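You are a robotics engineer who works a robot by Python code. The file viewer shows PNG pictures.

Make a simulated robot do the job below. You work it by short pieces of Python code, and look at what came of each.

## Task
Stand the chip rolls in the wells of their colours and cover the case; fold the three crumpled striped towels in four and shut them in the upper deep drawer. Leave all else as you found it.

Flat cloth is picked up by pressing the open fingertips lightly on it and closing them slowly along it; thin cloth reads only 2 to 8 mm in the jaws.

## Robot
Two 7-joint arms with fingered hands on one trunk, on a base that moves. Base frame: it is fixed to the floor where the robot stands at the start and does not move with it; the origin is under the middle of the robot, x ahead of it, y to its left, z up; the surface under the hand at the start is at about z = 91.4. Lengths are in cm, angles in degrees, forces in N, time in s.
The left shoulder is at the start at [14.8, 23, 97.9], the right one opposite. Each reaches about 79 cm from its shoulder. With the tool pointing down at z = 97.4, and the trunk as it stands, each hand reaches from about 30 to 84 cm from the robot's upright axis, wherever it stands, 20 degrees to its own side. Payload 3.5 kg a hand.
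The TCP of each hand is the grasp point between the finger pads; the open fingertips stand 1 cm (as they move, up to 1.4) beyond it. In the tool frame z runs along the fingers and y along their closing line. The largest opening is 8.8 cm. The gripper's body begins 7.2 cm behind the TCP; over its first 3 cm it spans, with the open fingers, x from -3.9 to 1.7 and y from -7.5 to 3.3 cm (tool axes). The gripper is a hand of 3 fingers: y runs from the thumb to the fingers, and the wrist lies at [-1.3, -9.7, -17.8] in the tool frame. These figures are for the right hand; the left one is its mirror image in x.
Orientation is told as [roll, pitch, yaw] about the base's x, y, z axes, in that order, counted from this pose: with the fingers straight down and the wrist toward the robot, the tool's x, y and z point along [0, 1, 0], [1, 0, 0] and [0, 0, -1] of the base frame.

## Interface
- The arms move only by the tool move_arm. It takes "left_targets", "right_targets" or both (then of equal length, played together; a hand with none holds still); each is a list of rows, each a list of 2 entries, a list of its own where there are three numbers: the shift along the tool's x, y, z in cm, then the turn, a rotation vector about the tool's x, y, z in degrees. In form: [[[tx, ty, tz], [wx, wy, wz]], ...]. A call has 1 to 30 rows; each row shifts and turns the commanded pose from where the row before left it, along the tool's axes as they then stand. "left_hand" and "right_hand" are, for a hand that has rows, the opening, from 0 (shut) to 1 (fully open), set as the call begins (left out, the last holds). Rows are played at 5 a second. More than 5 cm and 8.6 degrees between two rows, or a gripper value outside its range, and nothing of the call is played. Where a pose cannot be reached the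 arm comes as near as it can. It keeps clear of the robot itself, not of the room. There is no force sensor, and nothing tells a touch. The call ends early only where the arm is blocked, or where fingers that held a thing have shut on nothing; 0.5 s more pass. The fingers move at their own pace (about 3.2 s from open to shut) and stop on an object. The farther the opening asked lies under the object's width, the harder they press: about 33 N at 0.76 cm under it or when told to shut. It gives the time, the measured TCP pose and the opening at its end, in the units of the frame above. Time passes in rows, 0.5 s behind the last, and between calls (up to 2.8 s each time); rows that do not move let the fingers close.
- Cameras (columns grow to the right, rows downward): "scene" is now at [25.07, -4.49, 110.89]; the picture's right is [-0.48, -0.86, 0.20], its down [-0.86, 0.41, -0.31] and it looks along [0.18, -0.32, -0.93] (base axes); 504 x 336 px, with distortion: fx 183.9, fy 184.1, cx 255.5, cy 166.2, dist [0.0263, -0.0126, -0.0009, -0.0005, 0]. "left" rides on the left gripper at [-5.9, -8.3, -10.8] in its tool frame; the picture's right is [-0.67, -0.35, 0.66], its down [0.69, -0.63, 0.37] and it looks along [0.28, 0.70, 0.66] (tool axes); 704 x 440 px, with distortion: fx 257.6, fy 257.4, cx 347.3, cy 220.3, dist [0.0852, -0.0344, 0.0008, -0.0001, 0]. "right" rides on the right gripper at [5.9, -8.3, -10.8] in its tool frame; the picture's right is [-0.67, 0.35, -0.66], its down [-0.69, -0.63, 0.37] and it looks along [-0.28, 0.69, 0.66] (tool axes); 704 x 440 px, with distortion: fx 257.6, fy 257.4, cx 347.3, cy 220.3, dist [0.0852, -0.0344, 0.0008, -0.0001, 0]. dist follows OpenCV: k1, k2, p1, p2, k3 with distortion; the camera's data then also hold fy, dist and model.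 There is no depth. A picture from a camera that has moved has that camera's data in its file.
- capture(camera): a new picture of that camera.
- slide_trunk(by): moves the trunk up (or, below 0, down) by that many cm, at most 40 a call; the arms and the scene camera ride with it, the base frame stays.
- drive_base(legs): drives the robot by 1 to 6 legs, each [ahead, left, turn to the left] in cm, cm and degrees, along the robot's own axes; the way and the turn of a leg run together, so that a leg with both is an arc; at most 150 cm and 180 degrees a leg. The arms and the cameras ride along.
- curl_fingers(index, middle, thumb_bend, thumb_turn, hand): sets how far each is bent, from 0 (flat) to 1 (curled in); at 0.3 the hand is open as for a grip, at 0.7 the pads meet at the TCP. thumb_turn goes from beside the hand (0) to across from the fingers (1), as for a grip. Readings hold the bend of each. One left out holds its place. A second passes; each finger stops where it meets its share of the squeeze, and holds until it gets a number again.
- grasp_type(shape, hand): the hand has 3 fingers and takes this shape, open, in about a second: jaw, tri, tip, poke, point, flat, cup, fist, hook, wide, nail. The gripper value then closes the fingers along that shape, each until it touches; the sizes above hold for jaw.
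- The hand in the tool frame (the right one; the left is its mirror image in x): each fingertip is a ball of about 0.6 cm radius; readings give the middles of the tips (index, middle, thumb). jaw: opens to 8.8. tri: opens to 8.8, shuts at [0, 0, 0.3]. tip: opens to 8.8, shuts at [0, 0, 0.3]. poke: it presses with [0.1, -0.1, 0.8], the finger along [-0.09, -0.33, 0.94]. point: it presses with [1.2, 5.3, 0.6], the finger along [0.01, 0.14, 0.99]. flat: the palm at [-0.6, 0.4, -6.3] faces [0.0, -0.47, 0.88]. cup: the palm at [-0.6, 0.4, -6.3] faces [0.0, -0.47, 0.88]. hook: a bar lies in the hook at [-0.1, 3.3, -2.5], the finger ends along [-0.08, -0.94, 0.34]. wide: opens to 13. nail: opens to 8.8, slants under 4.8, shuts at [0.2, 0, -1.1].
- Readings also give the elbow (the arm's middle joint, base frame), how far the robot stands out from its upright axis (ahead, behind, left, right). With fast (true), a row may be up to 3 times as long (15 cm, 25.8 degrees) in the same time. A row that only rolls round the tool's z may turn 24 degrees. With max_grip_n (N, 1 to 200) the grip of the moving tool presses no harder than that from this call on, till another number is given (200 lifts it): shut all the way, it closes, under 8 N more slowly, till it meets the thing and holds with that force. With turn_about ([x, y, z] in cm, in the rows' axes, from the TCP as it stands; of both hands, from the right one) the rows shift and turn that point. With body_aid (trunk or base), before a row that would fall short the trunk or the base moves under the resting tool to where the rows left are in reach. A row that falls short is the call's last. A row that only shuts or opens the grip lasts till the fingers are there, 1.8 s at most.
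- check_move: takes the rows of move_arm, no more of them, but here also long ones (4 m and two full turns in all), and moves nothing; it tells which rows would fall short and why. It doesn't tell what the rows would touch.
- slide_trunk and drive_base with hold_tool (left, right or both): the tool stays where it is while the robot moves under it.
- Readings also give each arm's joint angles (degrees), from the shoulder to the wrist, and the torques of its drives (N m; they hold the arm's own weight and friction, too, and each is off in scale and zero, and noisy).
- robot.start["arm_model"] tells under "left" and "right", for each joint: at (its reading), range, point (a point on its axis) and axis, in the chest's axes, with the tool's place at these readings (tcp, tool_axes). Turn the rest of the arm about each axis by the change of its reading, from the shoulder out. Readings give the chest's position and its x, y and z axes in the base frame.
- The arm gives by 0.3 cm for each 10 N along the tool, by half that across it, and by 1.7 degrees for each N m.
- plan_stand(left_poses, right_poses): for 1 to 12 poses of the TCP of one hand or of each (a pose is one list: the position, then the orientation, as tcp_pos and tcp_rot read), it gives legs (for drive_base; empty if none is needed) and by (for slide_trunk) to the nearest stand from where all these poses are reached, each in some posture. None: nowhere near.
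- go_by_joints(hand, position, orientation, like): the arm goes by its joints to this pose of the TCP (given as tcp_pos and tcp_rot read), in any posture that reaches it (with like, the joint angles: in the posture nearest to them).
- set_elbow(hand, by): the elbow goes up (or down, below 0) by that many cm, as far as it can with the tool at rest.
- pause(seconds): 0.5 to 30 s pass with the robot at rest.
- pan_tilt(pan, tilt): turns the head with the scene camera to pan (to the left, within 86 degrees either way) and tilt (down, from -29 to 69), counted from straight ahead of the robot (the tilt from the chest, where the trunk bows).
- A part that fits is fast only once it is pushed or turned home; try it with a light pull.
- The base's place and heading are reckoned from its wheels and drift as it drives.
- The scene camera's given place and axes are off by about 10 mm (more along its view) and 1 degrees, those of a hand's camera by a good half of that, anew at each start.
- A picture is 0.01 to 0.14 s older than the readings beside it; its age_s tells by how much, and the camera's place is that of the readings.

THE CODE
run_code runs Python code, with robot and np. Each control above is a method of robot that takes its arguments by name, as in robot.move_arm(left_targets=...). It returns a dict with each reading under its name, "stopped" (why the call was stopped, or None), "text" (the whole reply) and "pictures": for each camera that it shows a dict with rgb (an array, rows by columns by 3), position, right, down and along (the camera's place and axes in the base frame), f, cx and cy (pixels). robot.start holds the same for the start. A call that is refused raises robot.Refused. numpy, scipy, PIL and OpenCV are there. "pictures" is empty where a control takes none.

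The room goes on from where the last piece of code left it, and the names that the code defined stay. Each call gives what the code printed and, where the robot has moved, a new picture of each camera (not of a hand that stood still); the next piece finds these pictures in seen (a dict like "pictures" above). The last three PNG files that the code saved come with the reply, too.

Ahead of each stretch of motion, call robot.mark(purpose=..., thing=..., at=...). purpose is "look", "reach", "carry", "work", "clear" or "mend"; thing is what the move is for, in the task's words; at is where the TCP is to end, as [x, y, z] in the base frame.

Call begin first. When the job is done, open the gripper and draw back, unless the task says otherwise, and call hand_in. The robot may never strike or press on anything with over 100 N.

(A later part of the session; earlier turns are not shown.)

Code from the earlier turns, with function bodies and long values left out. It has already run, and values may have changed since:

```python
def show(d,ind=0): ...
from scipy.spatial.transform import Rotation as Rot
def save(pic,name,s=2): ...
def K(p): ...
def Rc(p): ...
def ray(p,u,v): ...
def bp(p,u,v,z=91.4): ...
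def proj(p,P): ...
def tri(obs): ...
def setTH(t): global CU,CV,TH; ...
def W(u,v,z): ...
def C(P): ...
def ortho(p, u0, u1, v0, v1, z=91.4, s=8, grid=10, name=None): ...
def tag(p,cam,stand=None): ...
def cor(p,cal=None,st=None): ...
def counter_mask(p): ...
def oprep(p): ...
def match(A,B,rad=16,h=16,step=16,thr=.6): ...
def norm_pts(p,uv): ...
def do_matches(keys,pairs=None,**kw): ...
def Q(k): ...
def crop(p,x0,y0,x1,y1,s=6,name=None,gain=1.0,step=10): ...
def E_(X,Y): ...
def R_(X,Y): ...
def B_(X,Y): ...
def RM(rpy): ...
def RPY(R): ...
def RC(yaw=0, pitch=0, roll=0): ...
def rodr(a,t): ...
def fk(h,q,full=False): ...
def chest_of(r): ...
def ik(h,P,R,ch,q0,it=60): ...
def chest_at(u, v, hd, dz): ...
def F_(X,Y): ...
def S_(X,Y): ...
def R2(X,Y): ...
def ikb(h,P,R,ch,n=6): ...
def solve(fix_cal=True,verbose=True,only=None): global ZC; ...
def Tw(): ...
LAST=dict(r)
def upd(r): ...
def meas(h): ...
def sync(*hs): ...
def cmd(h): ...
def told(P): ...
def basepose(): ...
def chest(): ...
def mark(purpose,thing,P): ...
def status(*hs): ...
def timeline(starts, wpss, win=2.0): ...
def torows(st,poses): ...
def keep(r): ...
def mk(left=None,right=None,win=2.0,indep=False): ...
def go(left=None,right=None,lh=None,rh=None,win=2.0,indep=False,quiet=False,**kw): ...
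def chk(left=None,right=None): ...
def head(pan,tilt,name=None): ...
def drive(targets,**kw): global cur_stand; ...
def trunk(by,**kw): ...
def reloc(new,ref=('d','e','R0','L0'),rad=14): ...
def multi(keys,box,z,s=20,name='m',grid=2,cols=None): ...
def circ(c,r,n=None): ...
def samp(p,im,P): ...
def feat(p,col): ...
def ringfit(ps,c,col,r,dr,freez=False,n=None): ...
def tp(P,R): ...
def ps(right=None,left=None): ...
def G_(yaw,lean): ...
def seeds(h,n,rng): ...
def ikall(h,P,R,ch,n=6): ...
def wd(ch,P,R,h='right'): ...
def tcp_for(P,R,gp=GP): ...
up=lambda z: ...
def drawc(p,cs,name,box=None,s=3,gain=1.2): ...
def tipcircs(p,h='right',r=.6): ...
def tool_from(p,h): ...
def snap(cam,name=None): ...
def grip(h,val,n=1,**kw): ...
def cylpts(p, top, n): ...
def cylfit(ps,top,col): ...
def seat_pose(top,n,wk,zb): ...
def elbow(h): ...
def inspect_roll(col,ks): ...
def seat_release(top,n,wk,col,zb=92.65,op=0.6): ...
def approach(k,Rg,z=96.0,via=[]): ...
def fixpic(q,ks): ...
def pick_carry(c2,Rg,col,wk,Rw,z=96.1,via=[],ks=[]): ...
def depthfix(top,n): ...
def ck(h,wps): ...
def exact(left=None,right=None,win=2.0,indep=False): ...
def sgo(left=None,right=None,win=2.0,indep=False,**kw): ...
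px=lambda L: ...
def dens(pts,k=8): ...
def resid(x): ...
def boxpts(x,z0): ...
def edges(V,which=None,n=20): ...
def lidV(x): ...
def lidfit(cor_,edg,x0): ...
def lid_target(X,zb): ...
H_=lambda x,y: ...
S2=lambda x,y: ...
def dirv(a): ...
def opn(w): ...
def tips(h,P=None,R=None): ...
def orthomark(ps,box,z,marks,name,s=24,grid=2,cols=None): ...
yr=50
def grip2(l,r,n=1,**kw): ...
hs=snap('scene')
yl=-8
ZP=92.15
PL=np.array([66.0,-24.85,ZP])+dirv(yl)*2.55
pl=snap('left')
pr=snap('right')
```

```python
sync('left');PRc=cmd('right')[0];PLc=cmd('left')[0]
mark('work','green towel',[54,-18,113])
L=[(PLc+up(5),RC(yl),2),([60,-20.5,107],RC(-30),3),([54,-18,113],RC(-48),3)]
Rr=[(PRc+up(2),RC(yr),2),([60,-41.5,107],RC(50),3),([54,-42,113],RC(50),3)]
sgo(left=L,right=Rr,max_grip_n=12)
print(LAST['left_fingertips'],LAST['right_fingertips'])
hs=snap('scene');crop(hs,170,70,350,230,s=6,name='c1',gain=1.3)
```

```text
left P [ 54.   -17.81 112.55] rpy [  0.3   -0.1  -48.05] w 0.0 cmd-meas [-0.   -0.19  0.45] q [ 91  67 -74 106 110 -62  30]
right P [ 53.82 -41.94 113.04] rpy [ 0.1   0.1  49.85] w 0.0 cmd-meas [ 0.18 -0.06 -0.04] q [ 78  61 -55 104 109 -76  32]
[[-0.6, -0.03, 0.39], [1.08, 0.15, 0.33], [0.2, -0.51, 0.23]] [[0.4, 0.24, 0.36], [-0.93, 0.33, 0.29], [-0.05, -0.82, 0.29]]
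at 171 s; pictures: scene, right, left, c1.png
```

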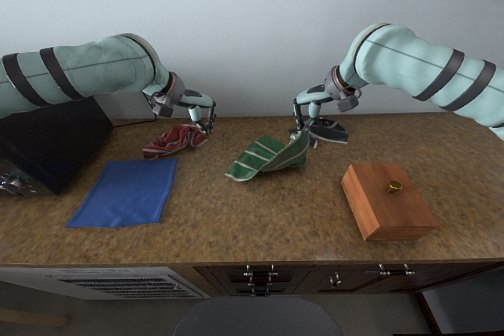

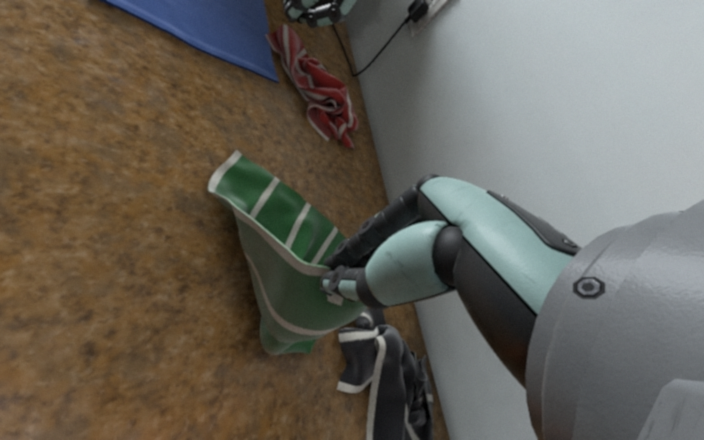

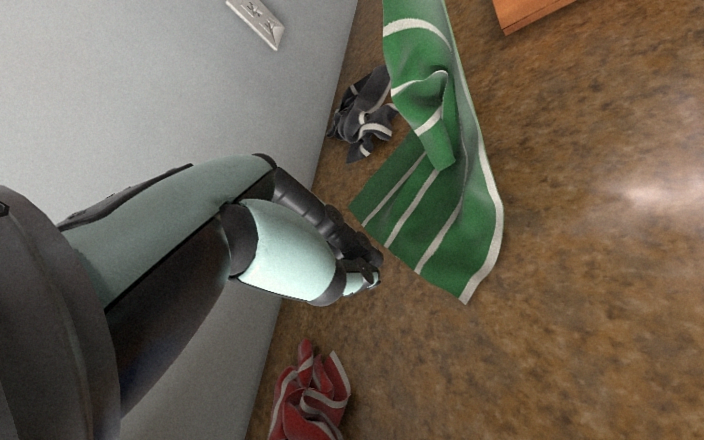

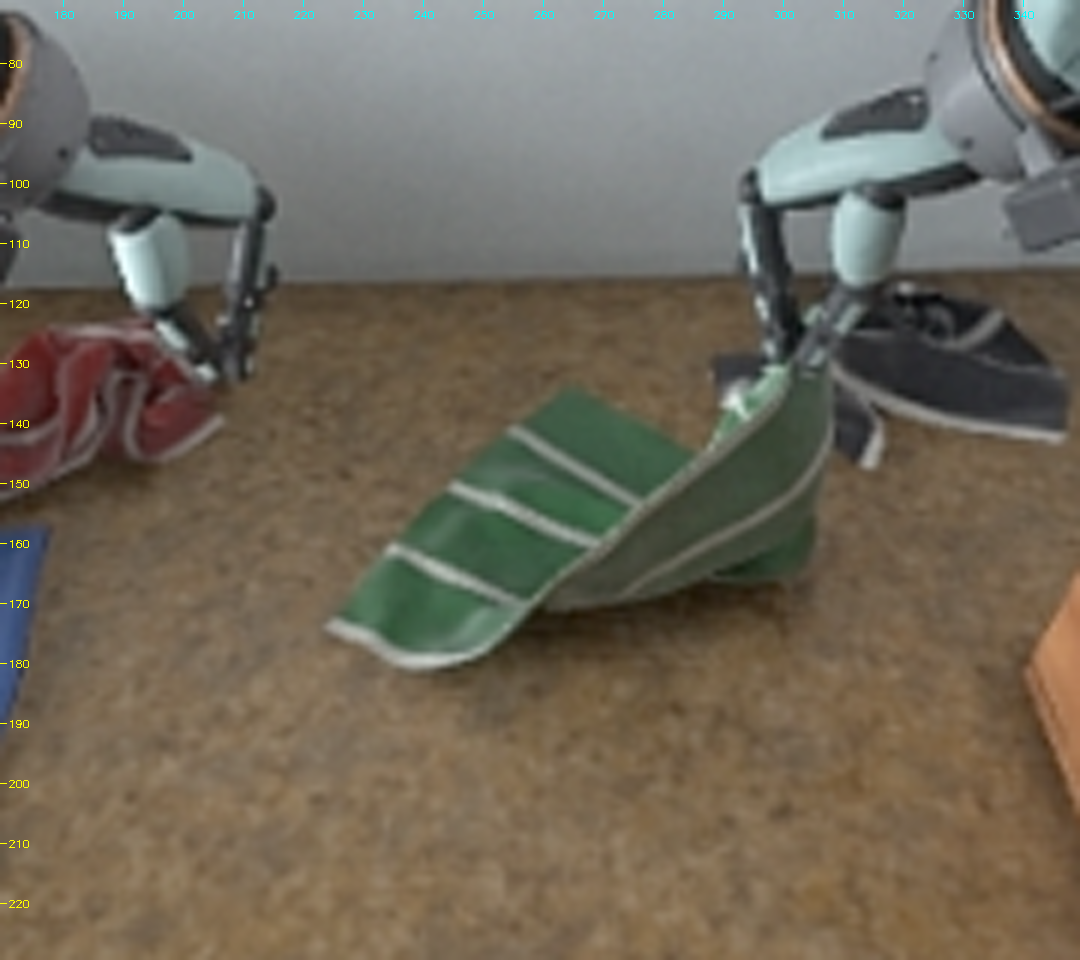

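```python
pl=snap('left');pr=snap('right')
orthomark([pl,pr,hs],(44,80,-46,-12),91.7,[],'m1',s=14)
crop(pl,330,0,530,320,s=3,name='c1',gain=1.4);crop(pr,190,130,400,370,s=4,name='c2',gain=1.4)
```

```text
at 174 s; pictures: m1.png, c1.png, c2.png
```

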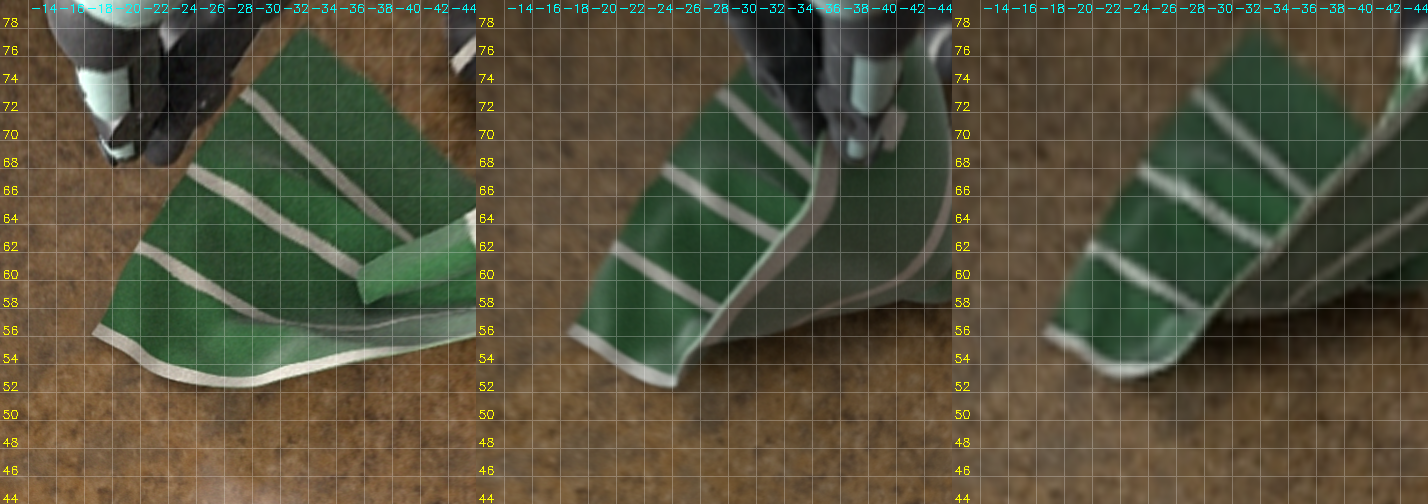

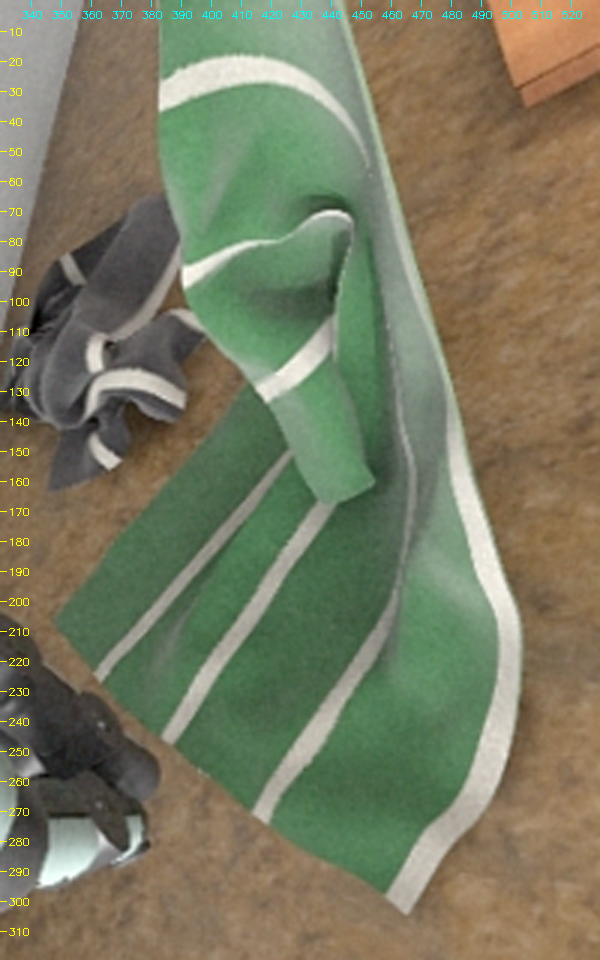

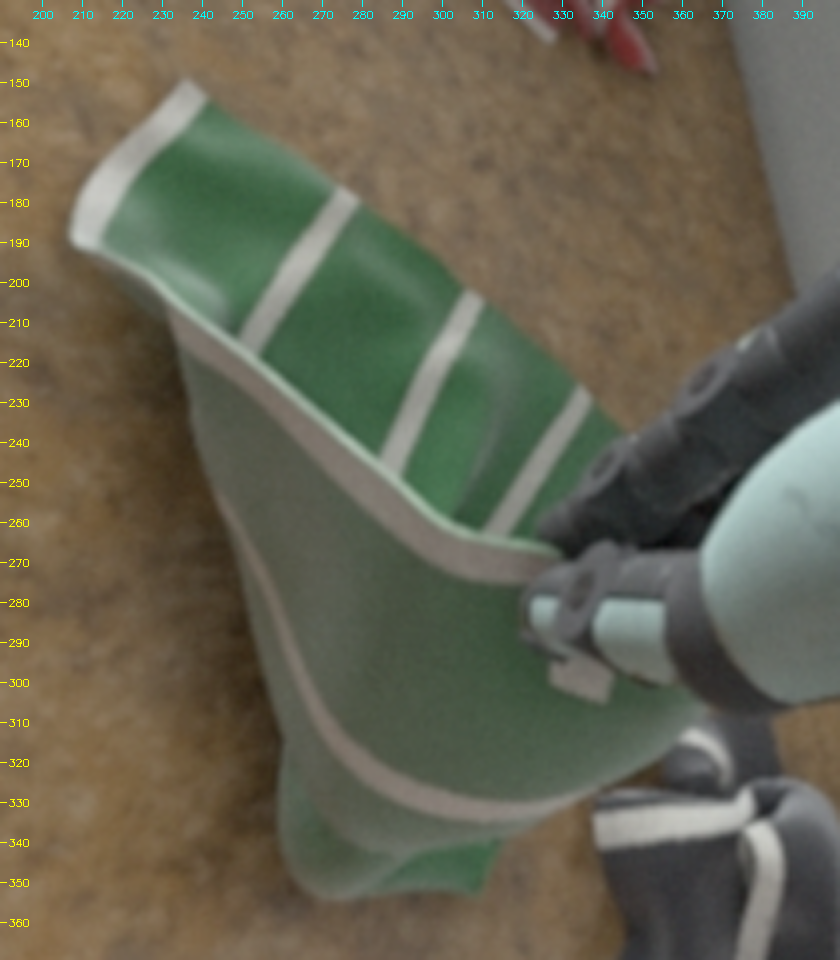

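```python
cL=np.array([56.0,-18.6,0]);yl=-72
mark('mend','green towel corner',cL+dirv(yl)*3.5+up(ZP))
r=upd(robot.grasp_type(shape='tip',hand='left'));print(r['left_fingertips'],r['left_bend'])
PL=cL+dirv(-72)*1.0+dirv(yl)*2.7+up(ZP)
sync('left');sgo(left=[(PL+up(3),RC(yl),3.5)],lh=opn(4.2))
print(LAST['left_fingertips'],LAST['left_bend'],LAST['left_grip_width'])
pl=snap('left');pr=snap('right')
orthomark([pl,pr],(48,68,-34,-12),91.7,tips('left',PL,RC(yl)),'m1',s=28)
```

```text
[[-0.13, 4.81, 0.27], [0.71, -0.43, -3.87], [0.02, -4.8, 0.26]] [0.31, 0.92, 0.33, 0.98]
left P [ 57.12 -22.21  95.17] rpy [ -0.2   -0.1  -71.95] w 4.21 cmd-meas [ 0.02  0.09 -0.02] q [ 72  46 -72  81 114 -55 -16]
[[-0.03, 2.68, 0.31], [0.75, -0.28, -3.94], [-0.04, -2.86, 0.21]] [0.5, 0.93, 0.5, 1.0] 4.21
at 177 s; pictures: scene, left, m1.png
```

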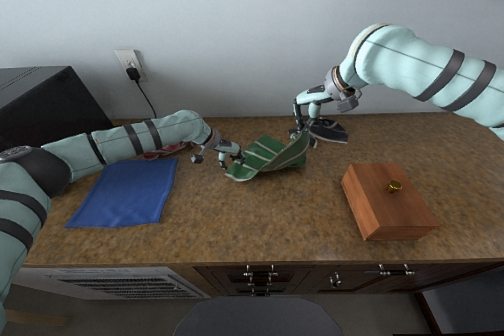

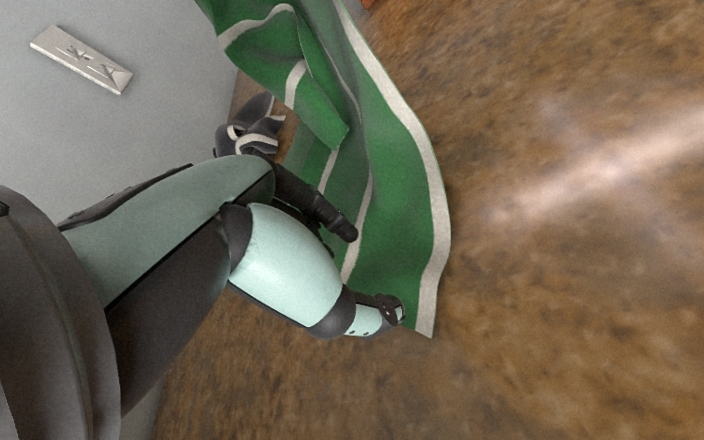

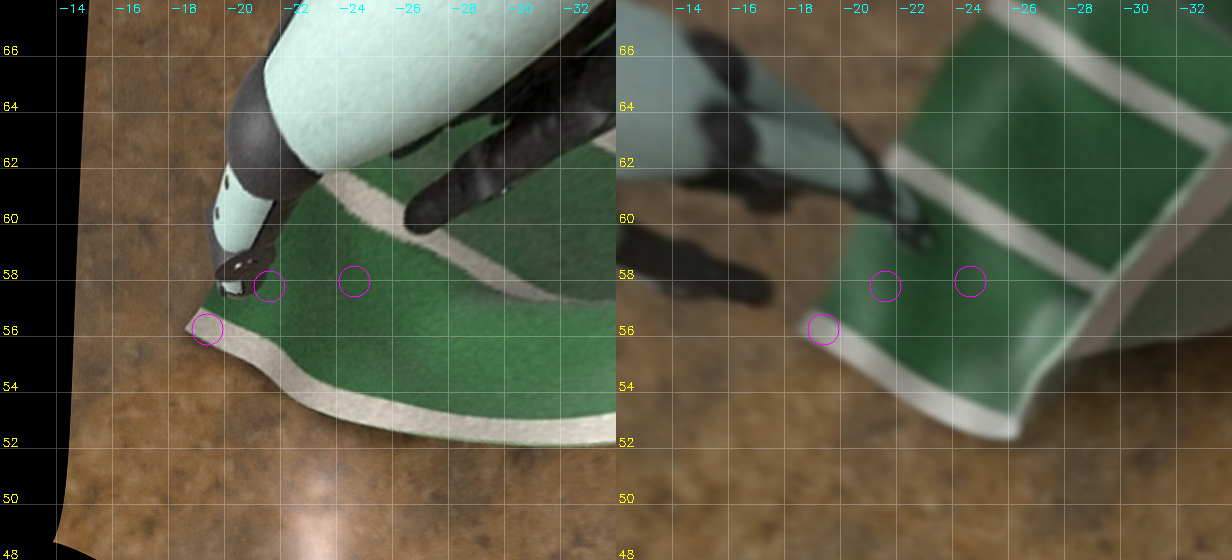

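```python
PL=PL+[.2,-.3,0];PL[2]=92.25
go(left=[(PL,RC(yl),1.2)],win=1.5);print(tips('left'))
grip('left',0,max_grip_n=7)
pl=snap('left');crop(pl,280,170,520,380,s=4,name='c1',gain=1.4)
go(left=[(PL+up(5),RC(yl),1.8)],max_grip_n=10);print(LAST['left_fingertips'])
pl=snap('left');pr=snap('right');crop(pl,280,170,520,380,s=4,name='c2',gain=1.4);crop(pr,170,50,370,230,s=5,name='c3',gain=1.4)
```

```text
left P [ 57.32 -22.51  92.44] rpy [ -0.1   -0.1  -71.85] w 4.24 cmd-meas [ 0.02  0.09 -0.19] q [ 69  43 -72  78 112 -53 -19]
[[ 58.13 -25.06  92.13]
 [ 57.95 -22.    96.38]
 [ 56.4  -19.8   92.23]]
left w 0.0 [[-0.21, 0.04, 0.33], [0.72, -0.32, -4.45], [0.0, -1.1, 0.29]] t 180.5
left P [ 57.33 -22.54  97.26] rpy [ -0.2   -0.1  -71.85] w 0.0 cmd-meas [ 0.01  0.12 -0.01] q [ 73  46 -71  82 115 -57 -14]
[[-0.21, 0.04, 0.33], [0.7, -0.2, -4.87], [0.12, -1.05, 0.29]]
at 182 s; pictures: scene, left, c1.png, c2.png, c3.png
```

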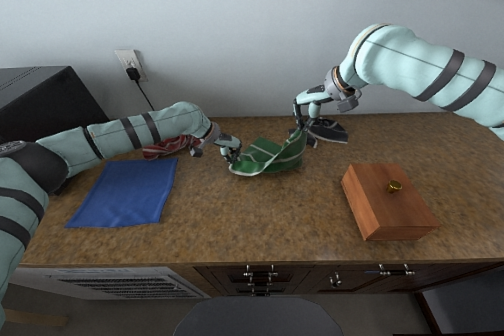

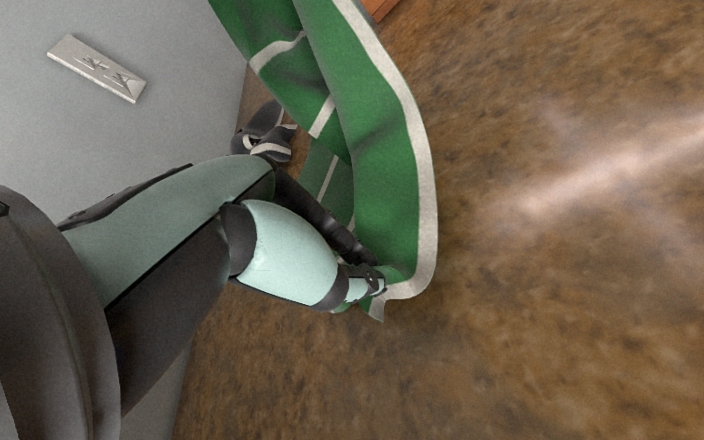

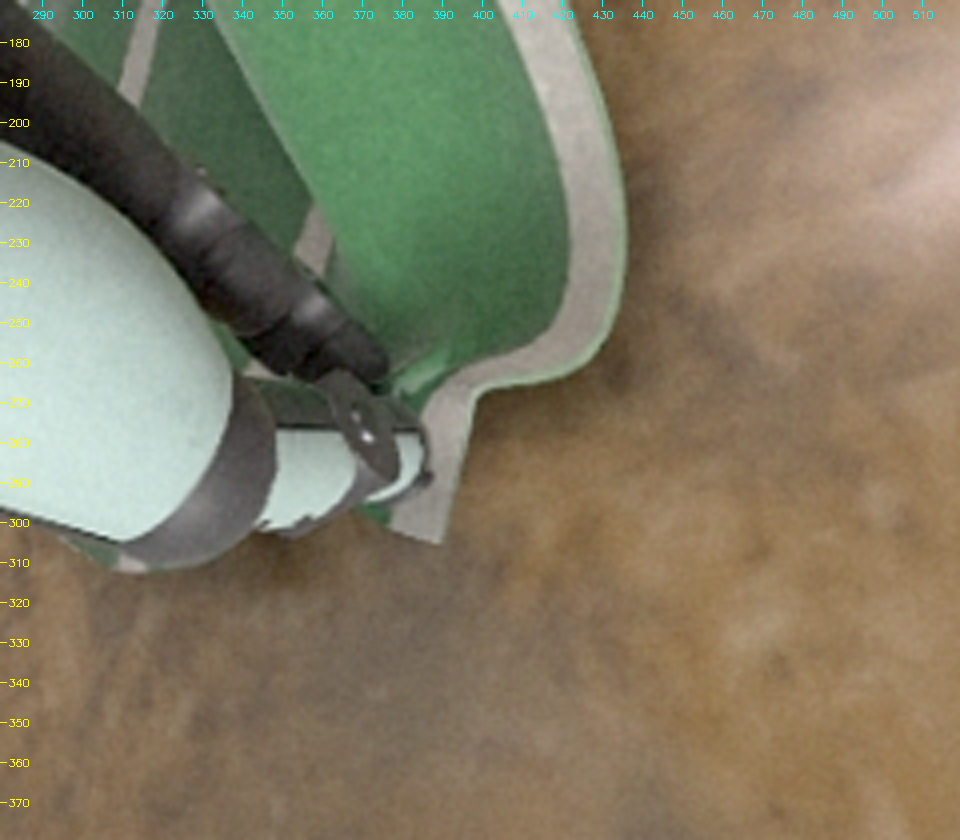

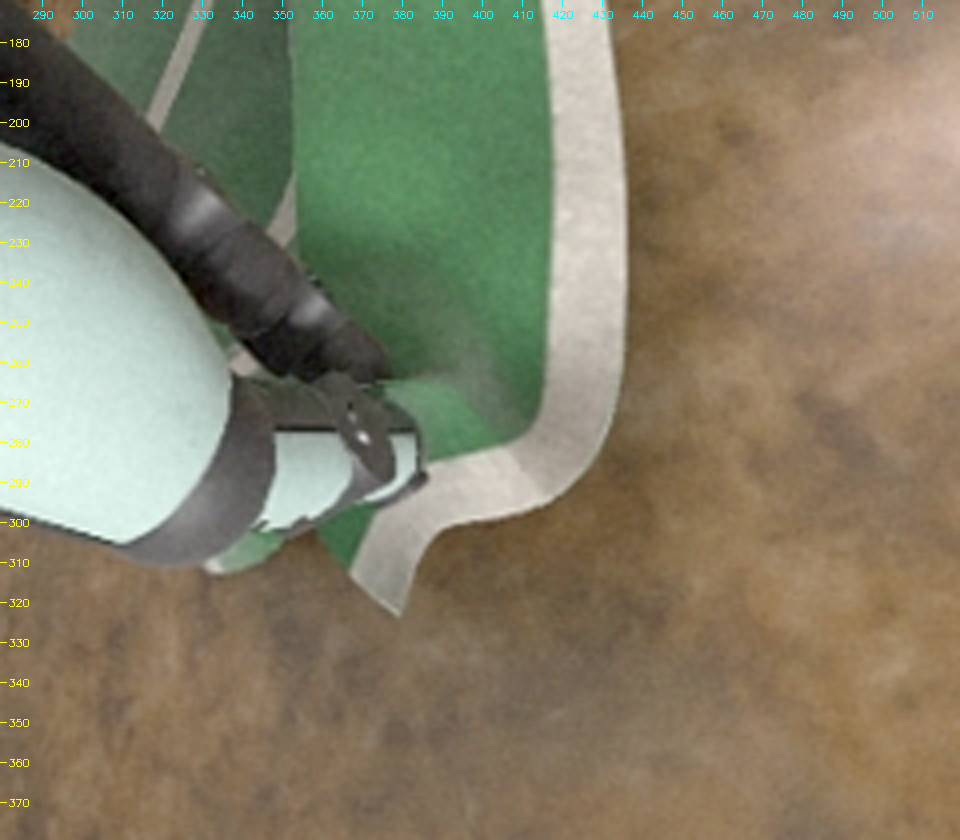

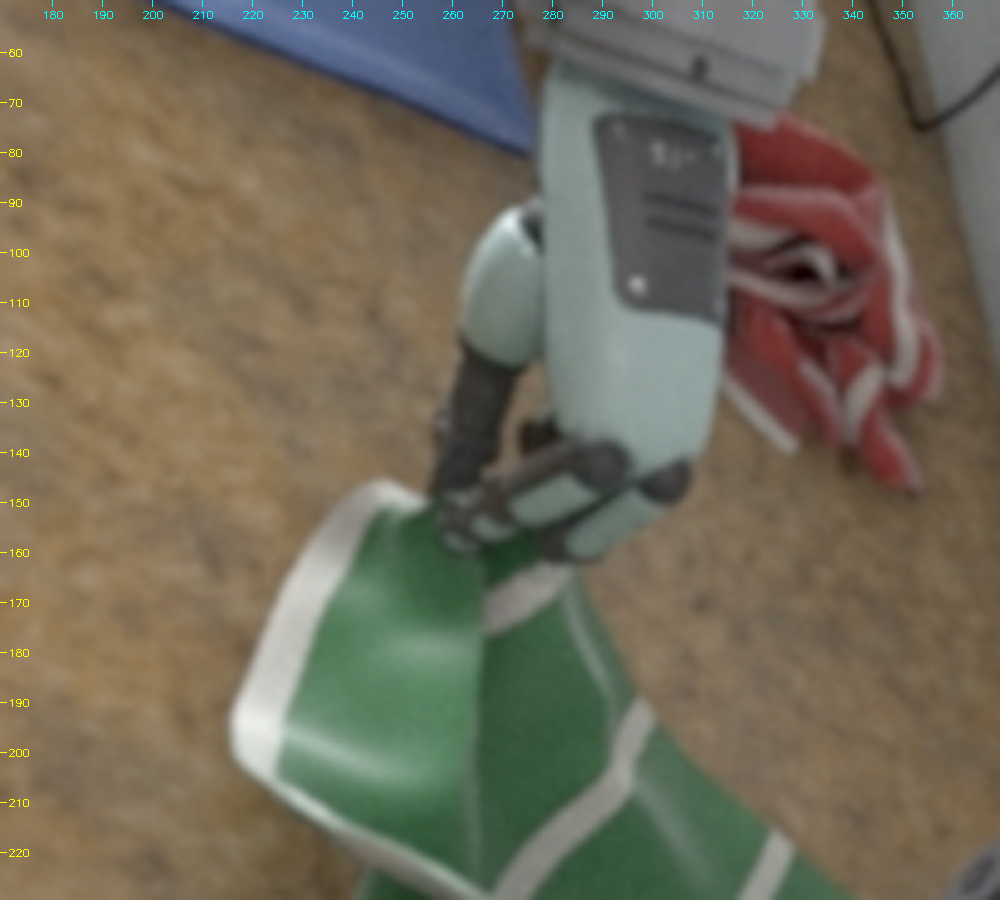

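```python
mark('work','green towel',[55,-17.5,119])
PLc=cmd('left')[0];PRc=cmd('right')[0]
L=[([56,-19.5,112],RC(-62),3),([55,-17.5,119.5],RC(-55),3)]
Rr=[([54.5,-42,115],RC(50),3),([55,-42.5,119.5],RC(50),3)]
sgo(left=L,right=Rr)
print(LAST['left_fingertips'],LAST['right_fingertips'])
hs=snap('scene');crop(hs,170,50,350,230,s=5,name='c1',gain=1.3)
```

```text
left P [ 55.06 -17.51 119.52] rpy [ -0.5    0.   -55.15] w 0.0 cmd-meas [-0.06  0.01 -0.02] q [ 96  65 -70  96 127 -72  18]
right P [ 54.78 -42.37 119.54] rpy [ 0.    0.1  49.85] w 0.0 cmd-meas [ 0.22 -0.13 -0.04] q [ 86  61 -54  97 119 -84  31]
[[-0.21, 0.04, 0.33], [0.7, -0.2, -4.87], [0.12, -1.05, 0.29]] [[0.4, 0.24, 0.36], [-0.93, 0.33, 0.29], [-0.05, -0.82, 0.29]]
at 185 s; pictures: scene, right, left, c1.png
```

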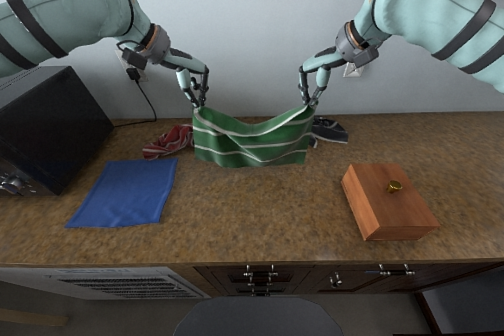

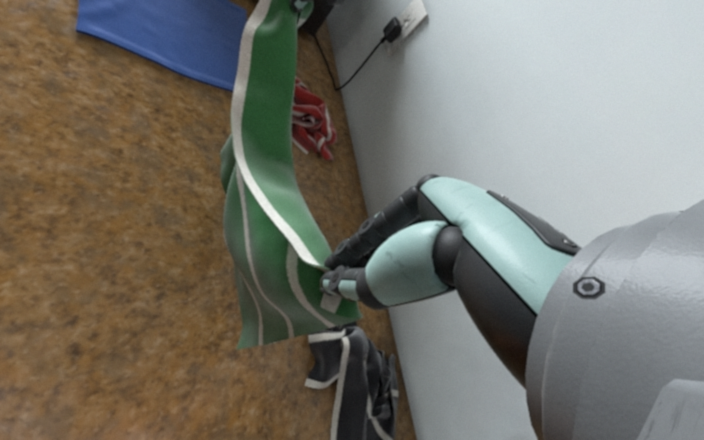

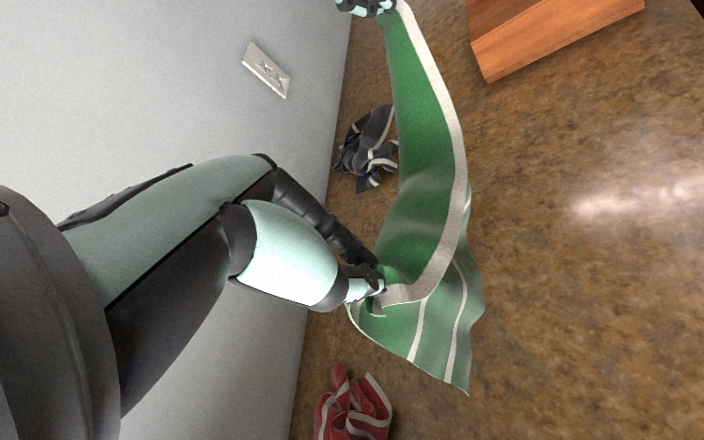

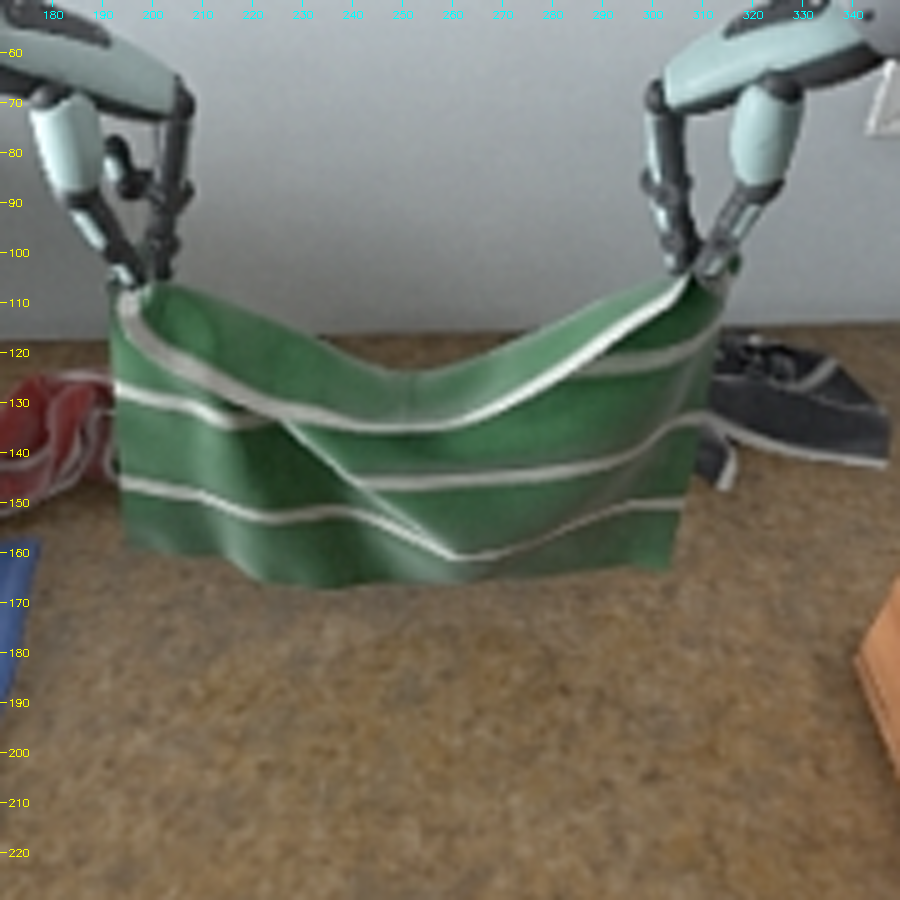

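```python
pl=snap('left');pr=snap('right')
S_=lambda x,y:(hs,170+x/5-.5,50+y/5-.5)
bl=tri([(pl,469,393),S_(127,552)]);br=tri([(pr,239,347),S_(668,569)]);print(bl,br,np.linalg.norm(bl[0]-br[0]))
def curve_tri(pa,A,pb,Bc):
    Bc=np.array(Bc,float);Bd=np.concatenate([Bc[i]+(Bc[i+1]-Bc[i])*np.linspace(0,1,12)[:,None] for i in range(len(Bc)-1)])
    out=[]
    for a in A:
        c=[tri([(pa,*a),(pb,*b)]) for b in Bd];out.append(min(c,key=lambda x:x[1][0])[0])
    return np.array(out)
hw=[S_(*x)[1:] for x in [(128,305),(150,345),(220,385),(290,412),(370,428),(450,425),(520,395),(600,345),(680,290)]]
E=curve_tri(pl,[(415,292),(435,268),(455,225),(462,180),(454,130),(435,75),(410,20)],hs,hw);print(E,np.linalg.norm(np.diff(E,axis=0),axis=1).sum())
crop(pl,300,220,480,400,s=5,name='c1',gain=1.4);crop(pr,220,220,400,370,s=5,name='c2',gain=1.4)
```

```text
(array([ 57.5 , -10.02,  97.81]), [0.3105619912423, 0.31056199124229183]) (array([ 58.4 , -46.16,  94.24]), [0.05236312062621469, 0.05236312062620475]) 36.32473130476713
[[ 53.33 -16.46 117.31]
 [ 51.29 -17.07 119.37]
 [ 52.03 -21.37 114.15]
 [ 51.76 -25.6  112.75]
 [ 52.16 -31.08 112.22]
 [ 52.75 -35.9  114.55]
 [ 53.69 -40.51 117.5 ]] 30.693448185944103
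at 188 s; pictures: c1.png, c2.png
```

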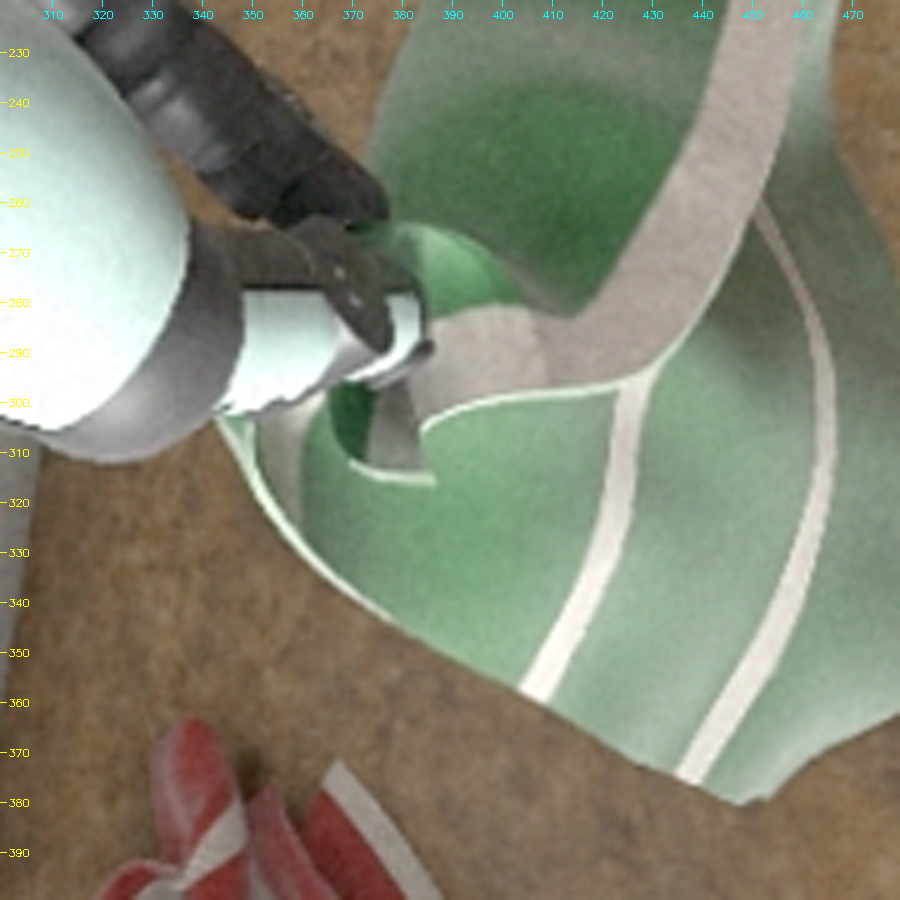

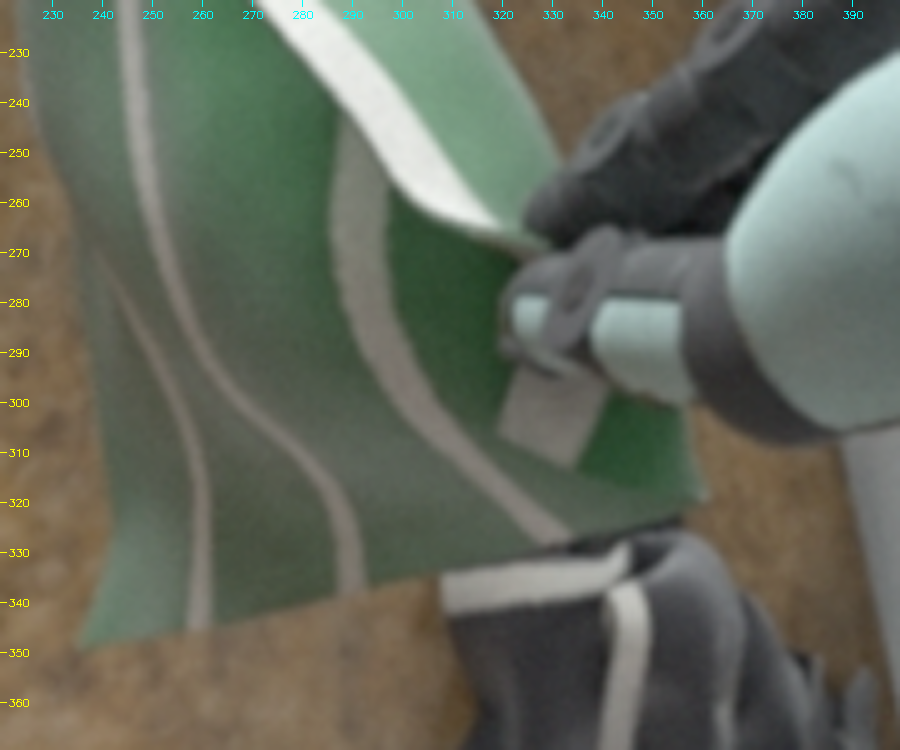

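```python
mark('work','green towel',[41.5,-15,116])
L=[([41.5,-15.2,116.3],RC(-68),2.2)];Rr=[([41.5,-45.7,118.8],RC(68),2.2)]
sgo(left=L,right=Rr,win=3)
hs=snap('scene');pl=snap('left');pr=snap('right');crop(hs,130,60,390,260,s=4,name='c1',gain=1.3)
```

```text
left P [ 41.54 -15.25 116.36] rpy [ -0.4    0.   -67.85] w 0.0 cmd-meas [-0.04  0.05 -0.06] q [ 88  84 -65 126 130 -65  12]
right P [ 41.28 -45.64 118.82] rpy [ 0.   -0.1  67.95] w 0.0 cmd-meas [ 0.22 -0.06 -0.02] q [ 76  79 -44 123 133 -80  19]
at 192 s; pictures: scene, right, left, c1.png
```

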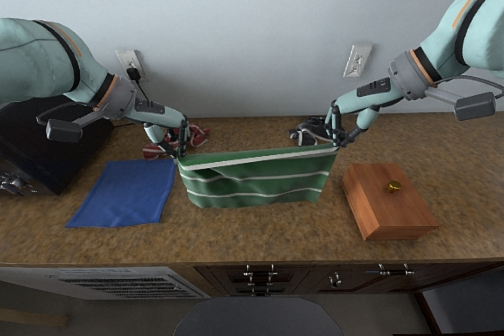

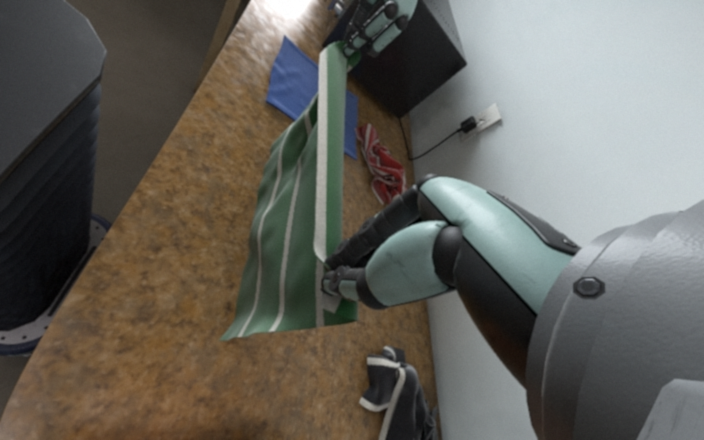

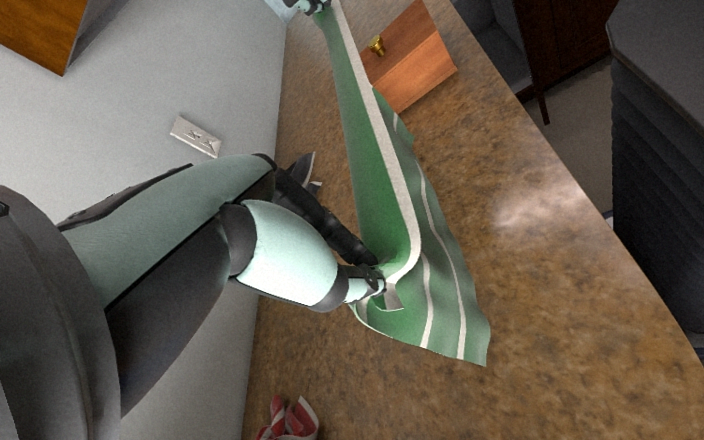

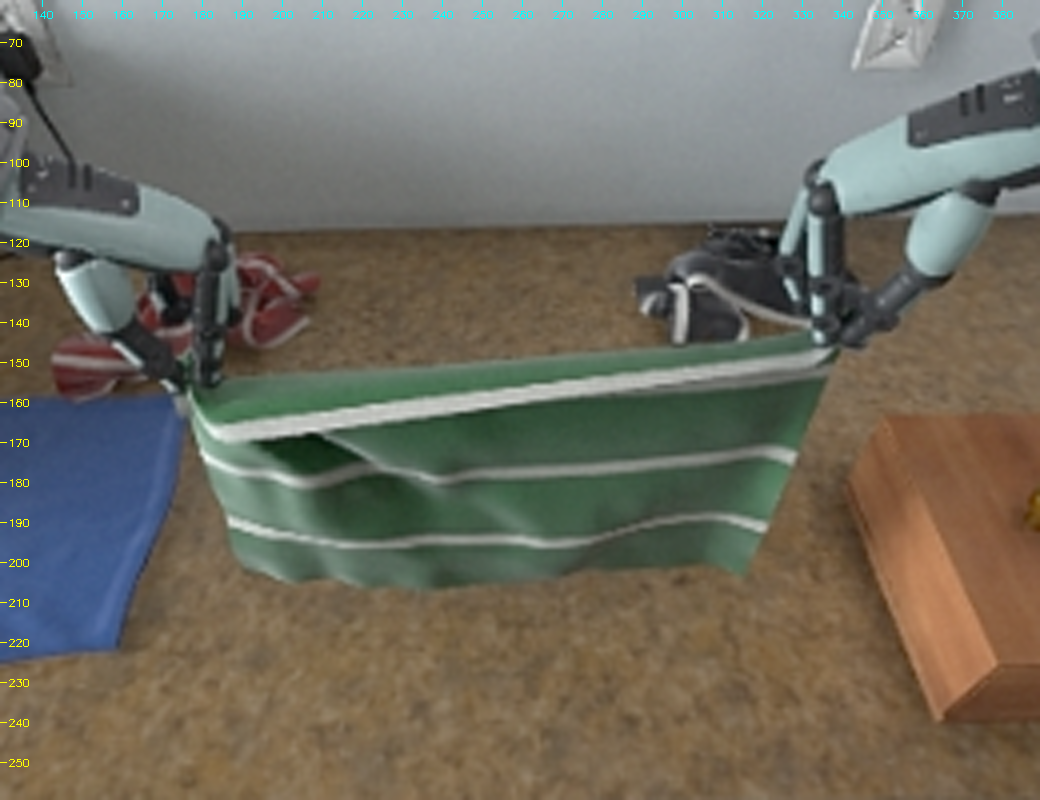

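```python
S_=lambda x,y:(hs,130+x/4-.5,60+y/4-.5)
print(tri([(pl,486,366),S_(240,565)]),tri([(pr,221,339),S_(745,575)]))
def both(u,z,dzl=-2.4,vl=-15.4,vr=-45.5,yl=-62,yr=62,dul=0,st=2.2):
    return ([u+dul,vl,z+dzl],RC(yl),st),([u,vr,z],RC(yr),st)
wp=[both(45,116.5,yl=-66,yr=66),both(53,110,yl=-62,yr=62),both(61,105,yl=-58,yr=58)]
mark('work','green towel',wp[-1][0][0])
sgo(left=[w[0] for w in wp],right=[w[1] for w in wp],win=2)
hs=snap('scene');pl=snap('left');pr=snap('right')
orthomark([pl,pr,hs],(38,68,-54,-6),91.7,[],'m1',s=14,grid=4,cols=1)
```

```text
(array([ 42.9 , -10.84,  96.03]), [0.000707210525329516, 0.0007072105253291124]) (array([ 43.52, -47.47,  93.14]), [0.22891418217356876, 0.2289141821735858])
left P [ 61.06 -15.49 102.59] rpy [ -0.2    0.1  -58.25] w 0.0 cmd-meas [-0.06  0.09  0.01] q [ 78  55 -71  81 118 -59  -6]
right P [ 60.8  -45.44 105.01] rpy [ 0.4   0.   58.15] w 0.0 cmd-meas [ 0.2  -0.06 -0.01] q [ 70  51 -52  81 113 -74   1]
at 195 s; pictures: scene, right, left, m1.png
```

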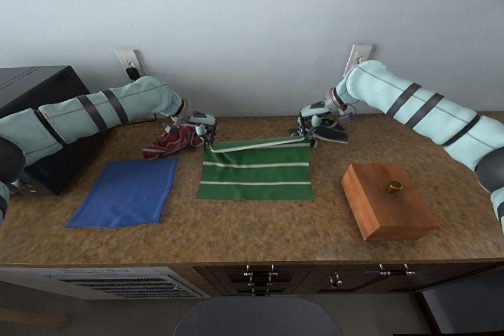

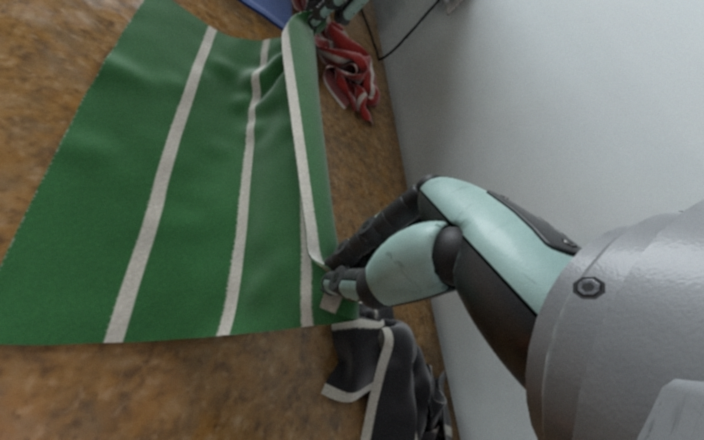

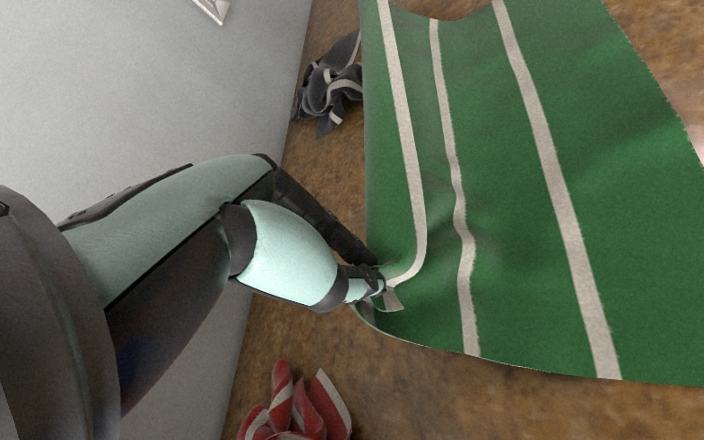

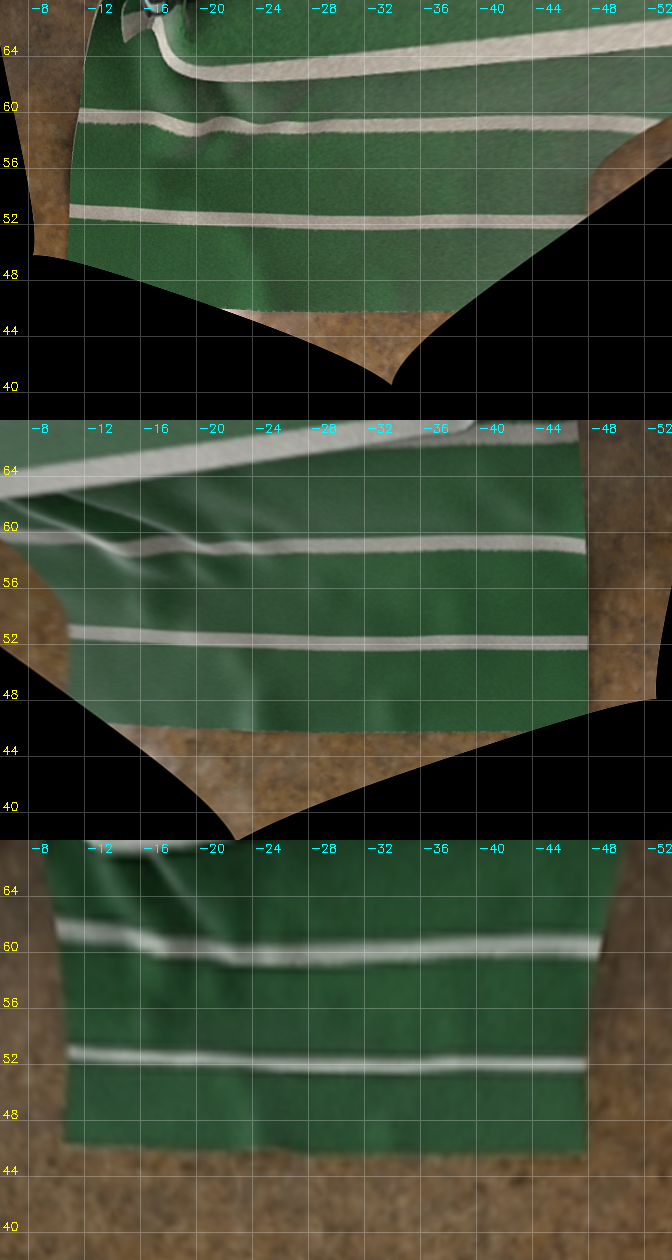

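```python
def RCp(yaw,pitch): return Rot.from_euler('y',pitch,degrees=True).as_matrix()@RC(yaw)
L=[([57,-15.3,101.8],RCp(-58,3),2.2),([52.5,-15.3,98.6],RCp(-58,8),2.2),([49.8,-15.2,95.2],RCp(-58,10),1.6)]
Rr=[([56,-45.5,104],RCp(58,3),2.2),([50.5,-45.5,99.8],RCp(58,8),2.2),([47.3,-45.5,95.2],RCp(58,10),1.6)]
mark('work','green towel',[49.6,-15.2,93])
sgo(left=L,right=Rr)
hs=snap('scene');pl=snap('left');pr=snap('right')
orthomark([pl,pr,hs],(38,66,-54,-6),92,[],'m1',s=14,grid=4,cols=1)
```

```text
left P [ 49.79 -15.34  95.23] rpy [ -8.6    5.3  -58.25] w 0.0 cmd-meas [ 0.01  0.14 -0.03] q [ 70  63 -77 102 110 -51   6]
right P [ 47.09 -45.41  95.24] rpy [ 8.5   5.1  58.25] w 0.0 cmd-meas [ 0.21 -0.09 -0.04] q [ 54  61 -56 108 103 -66  14]
at 199 s; pictures: scene, right, left, m1.png
```

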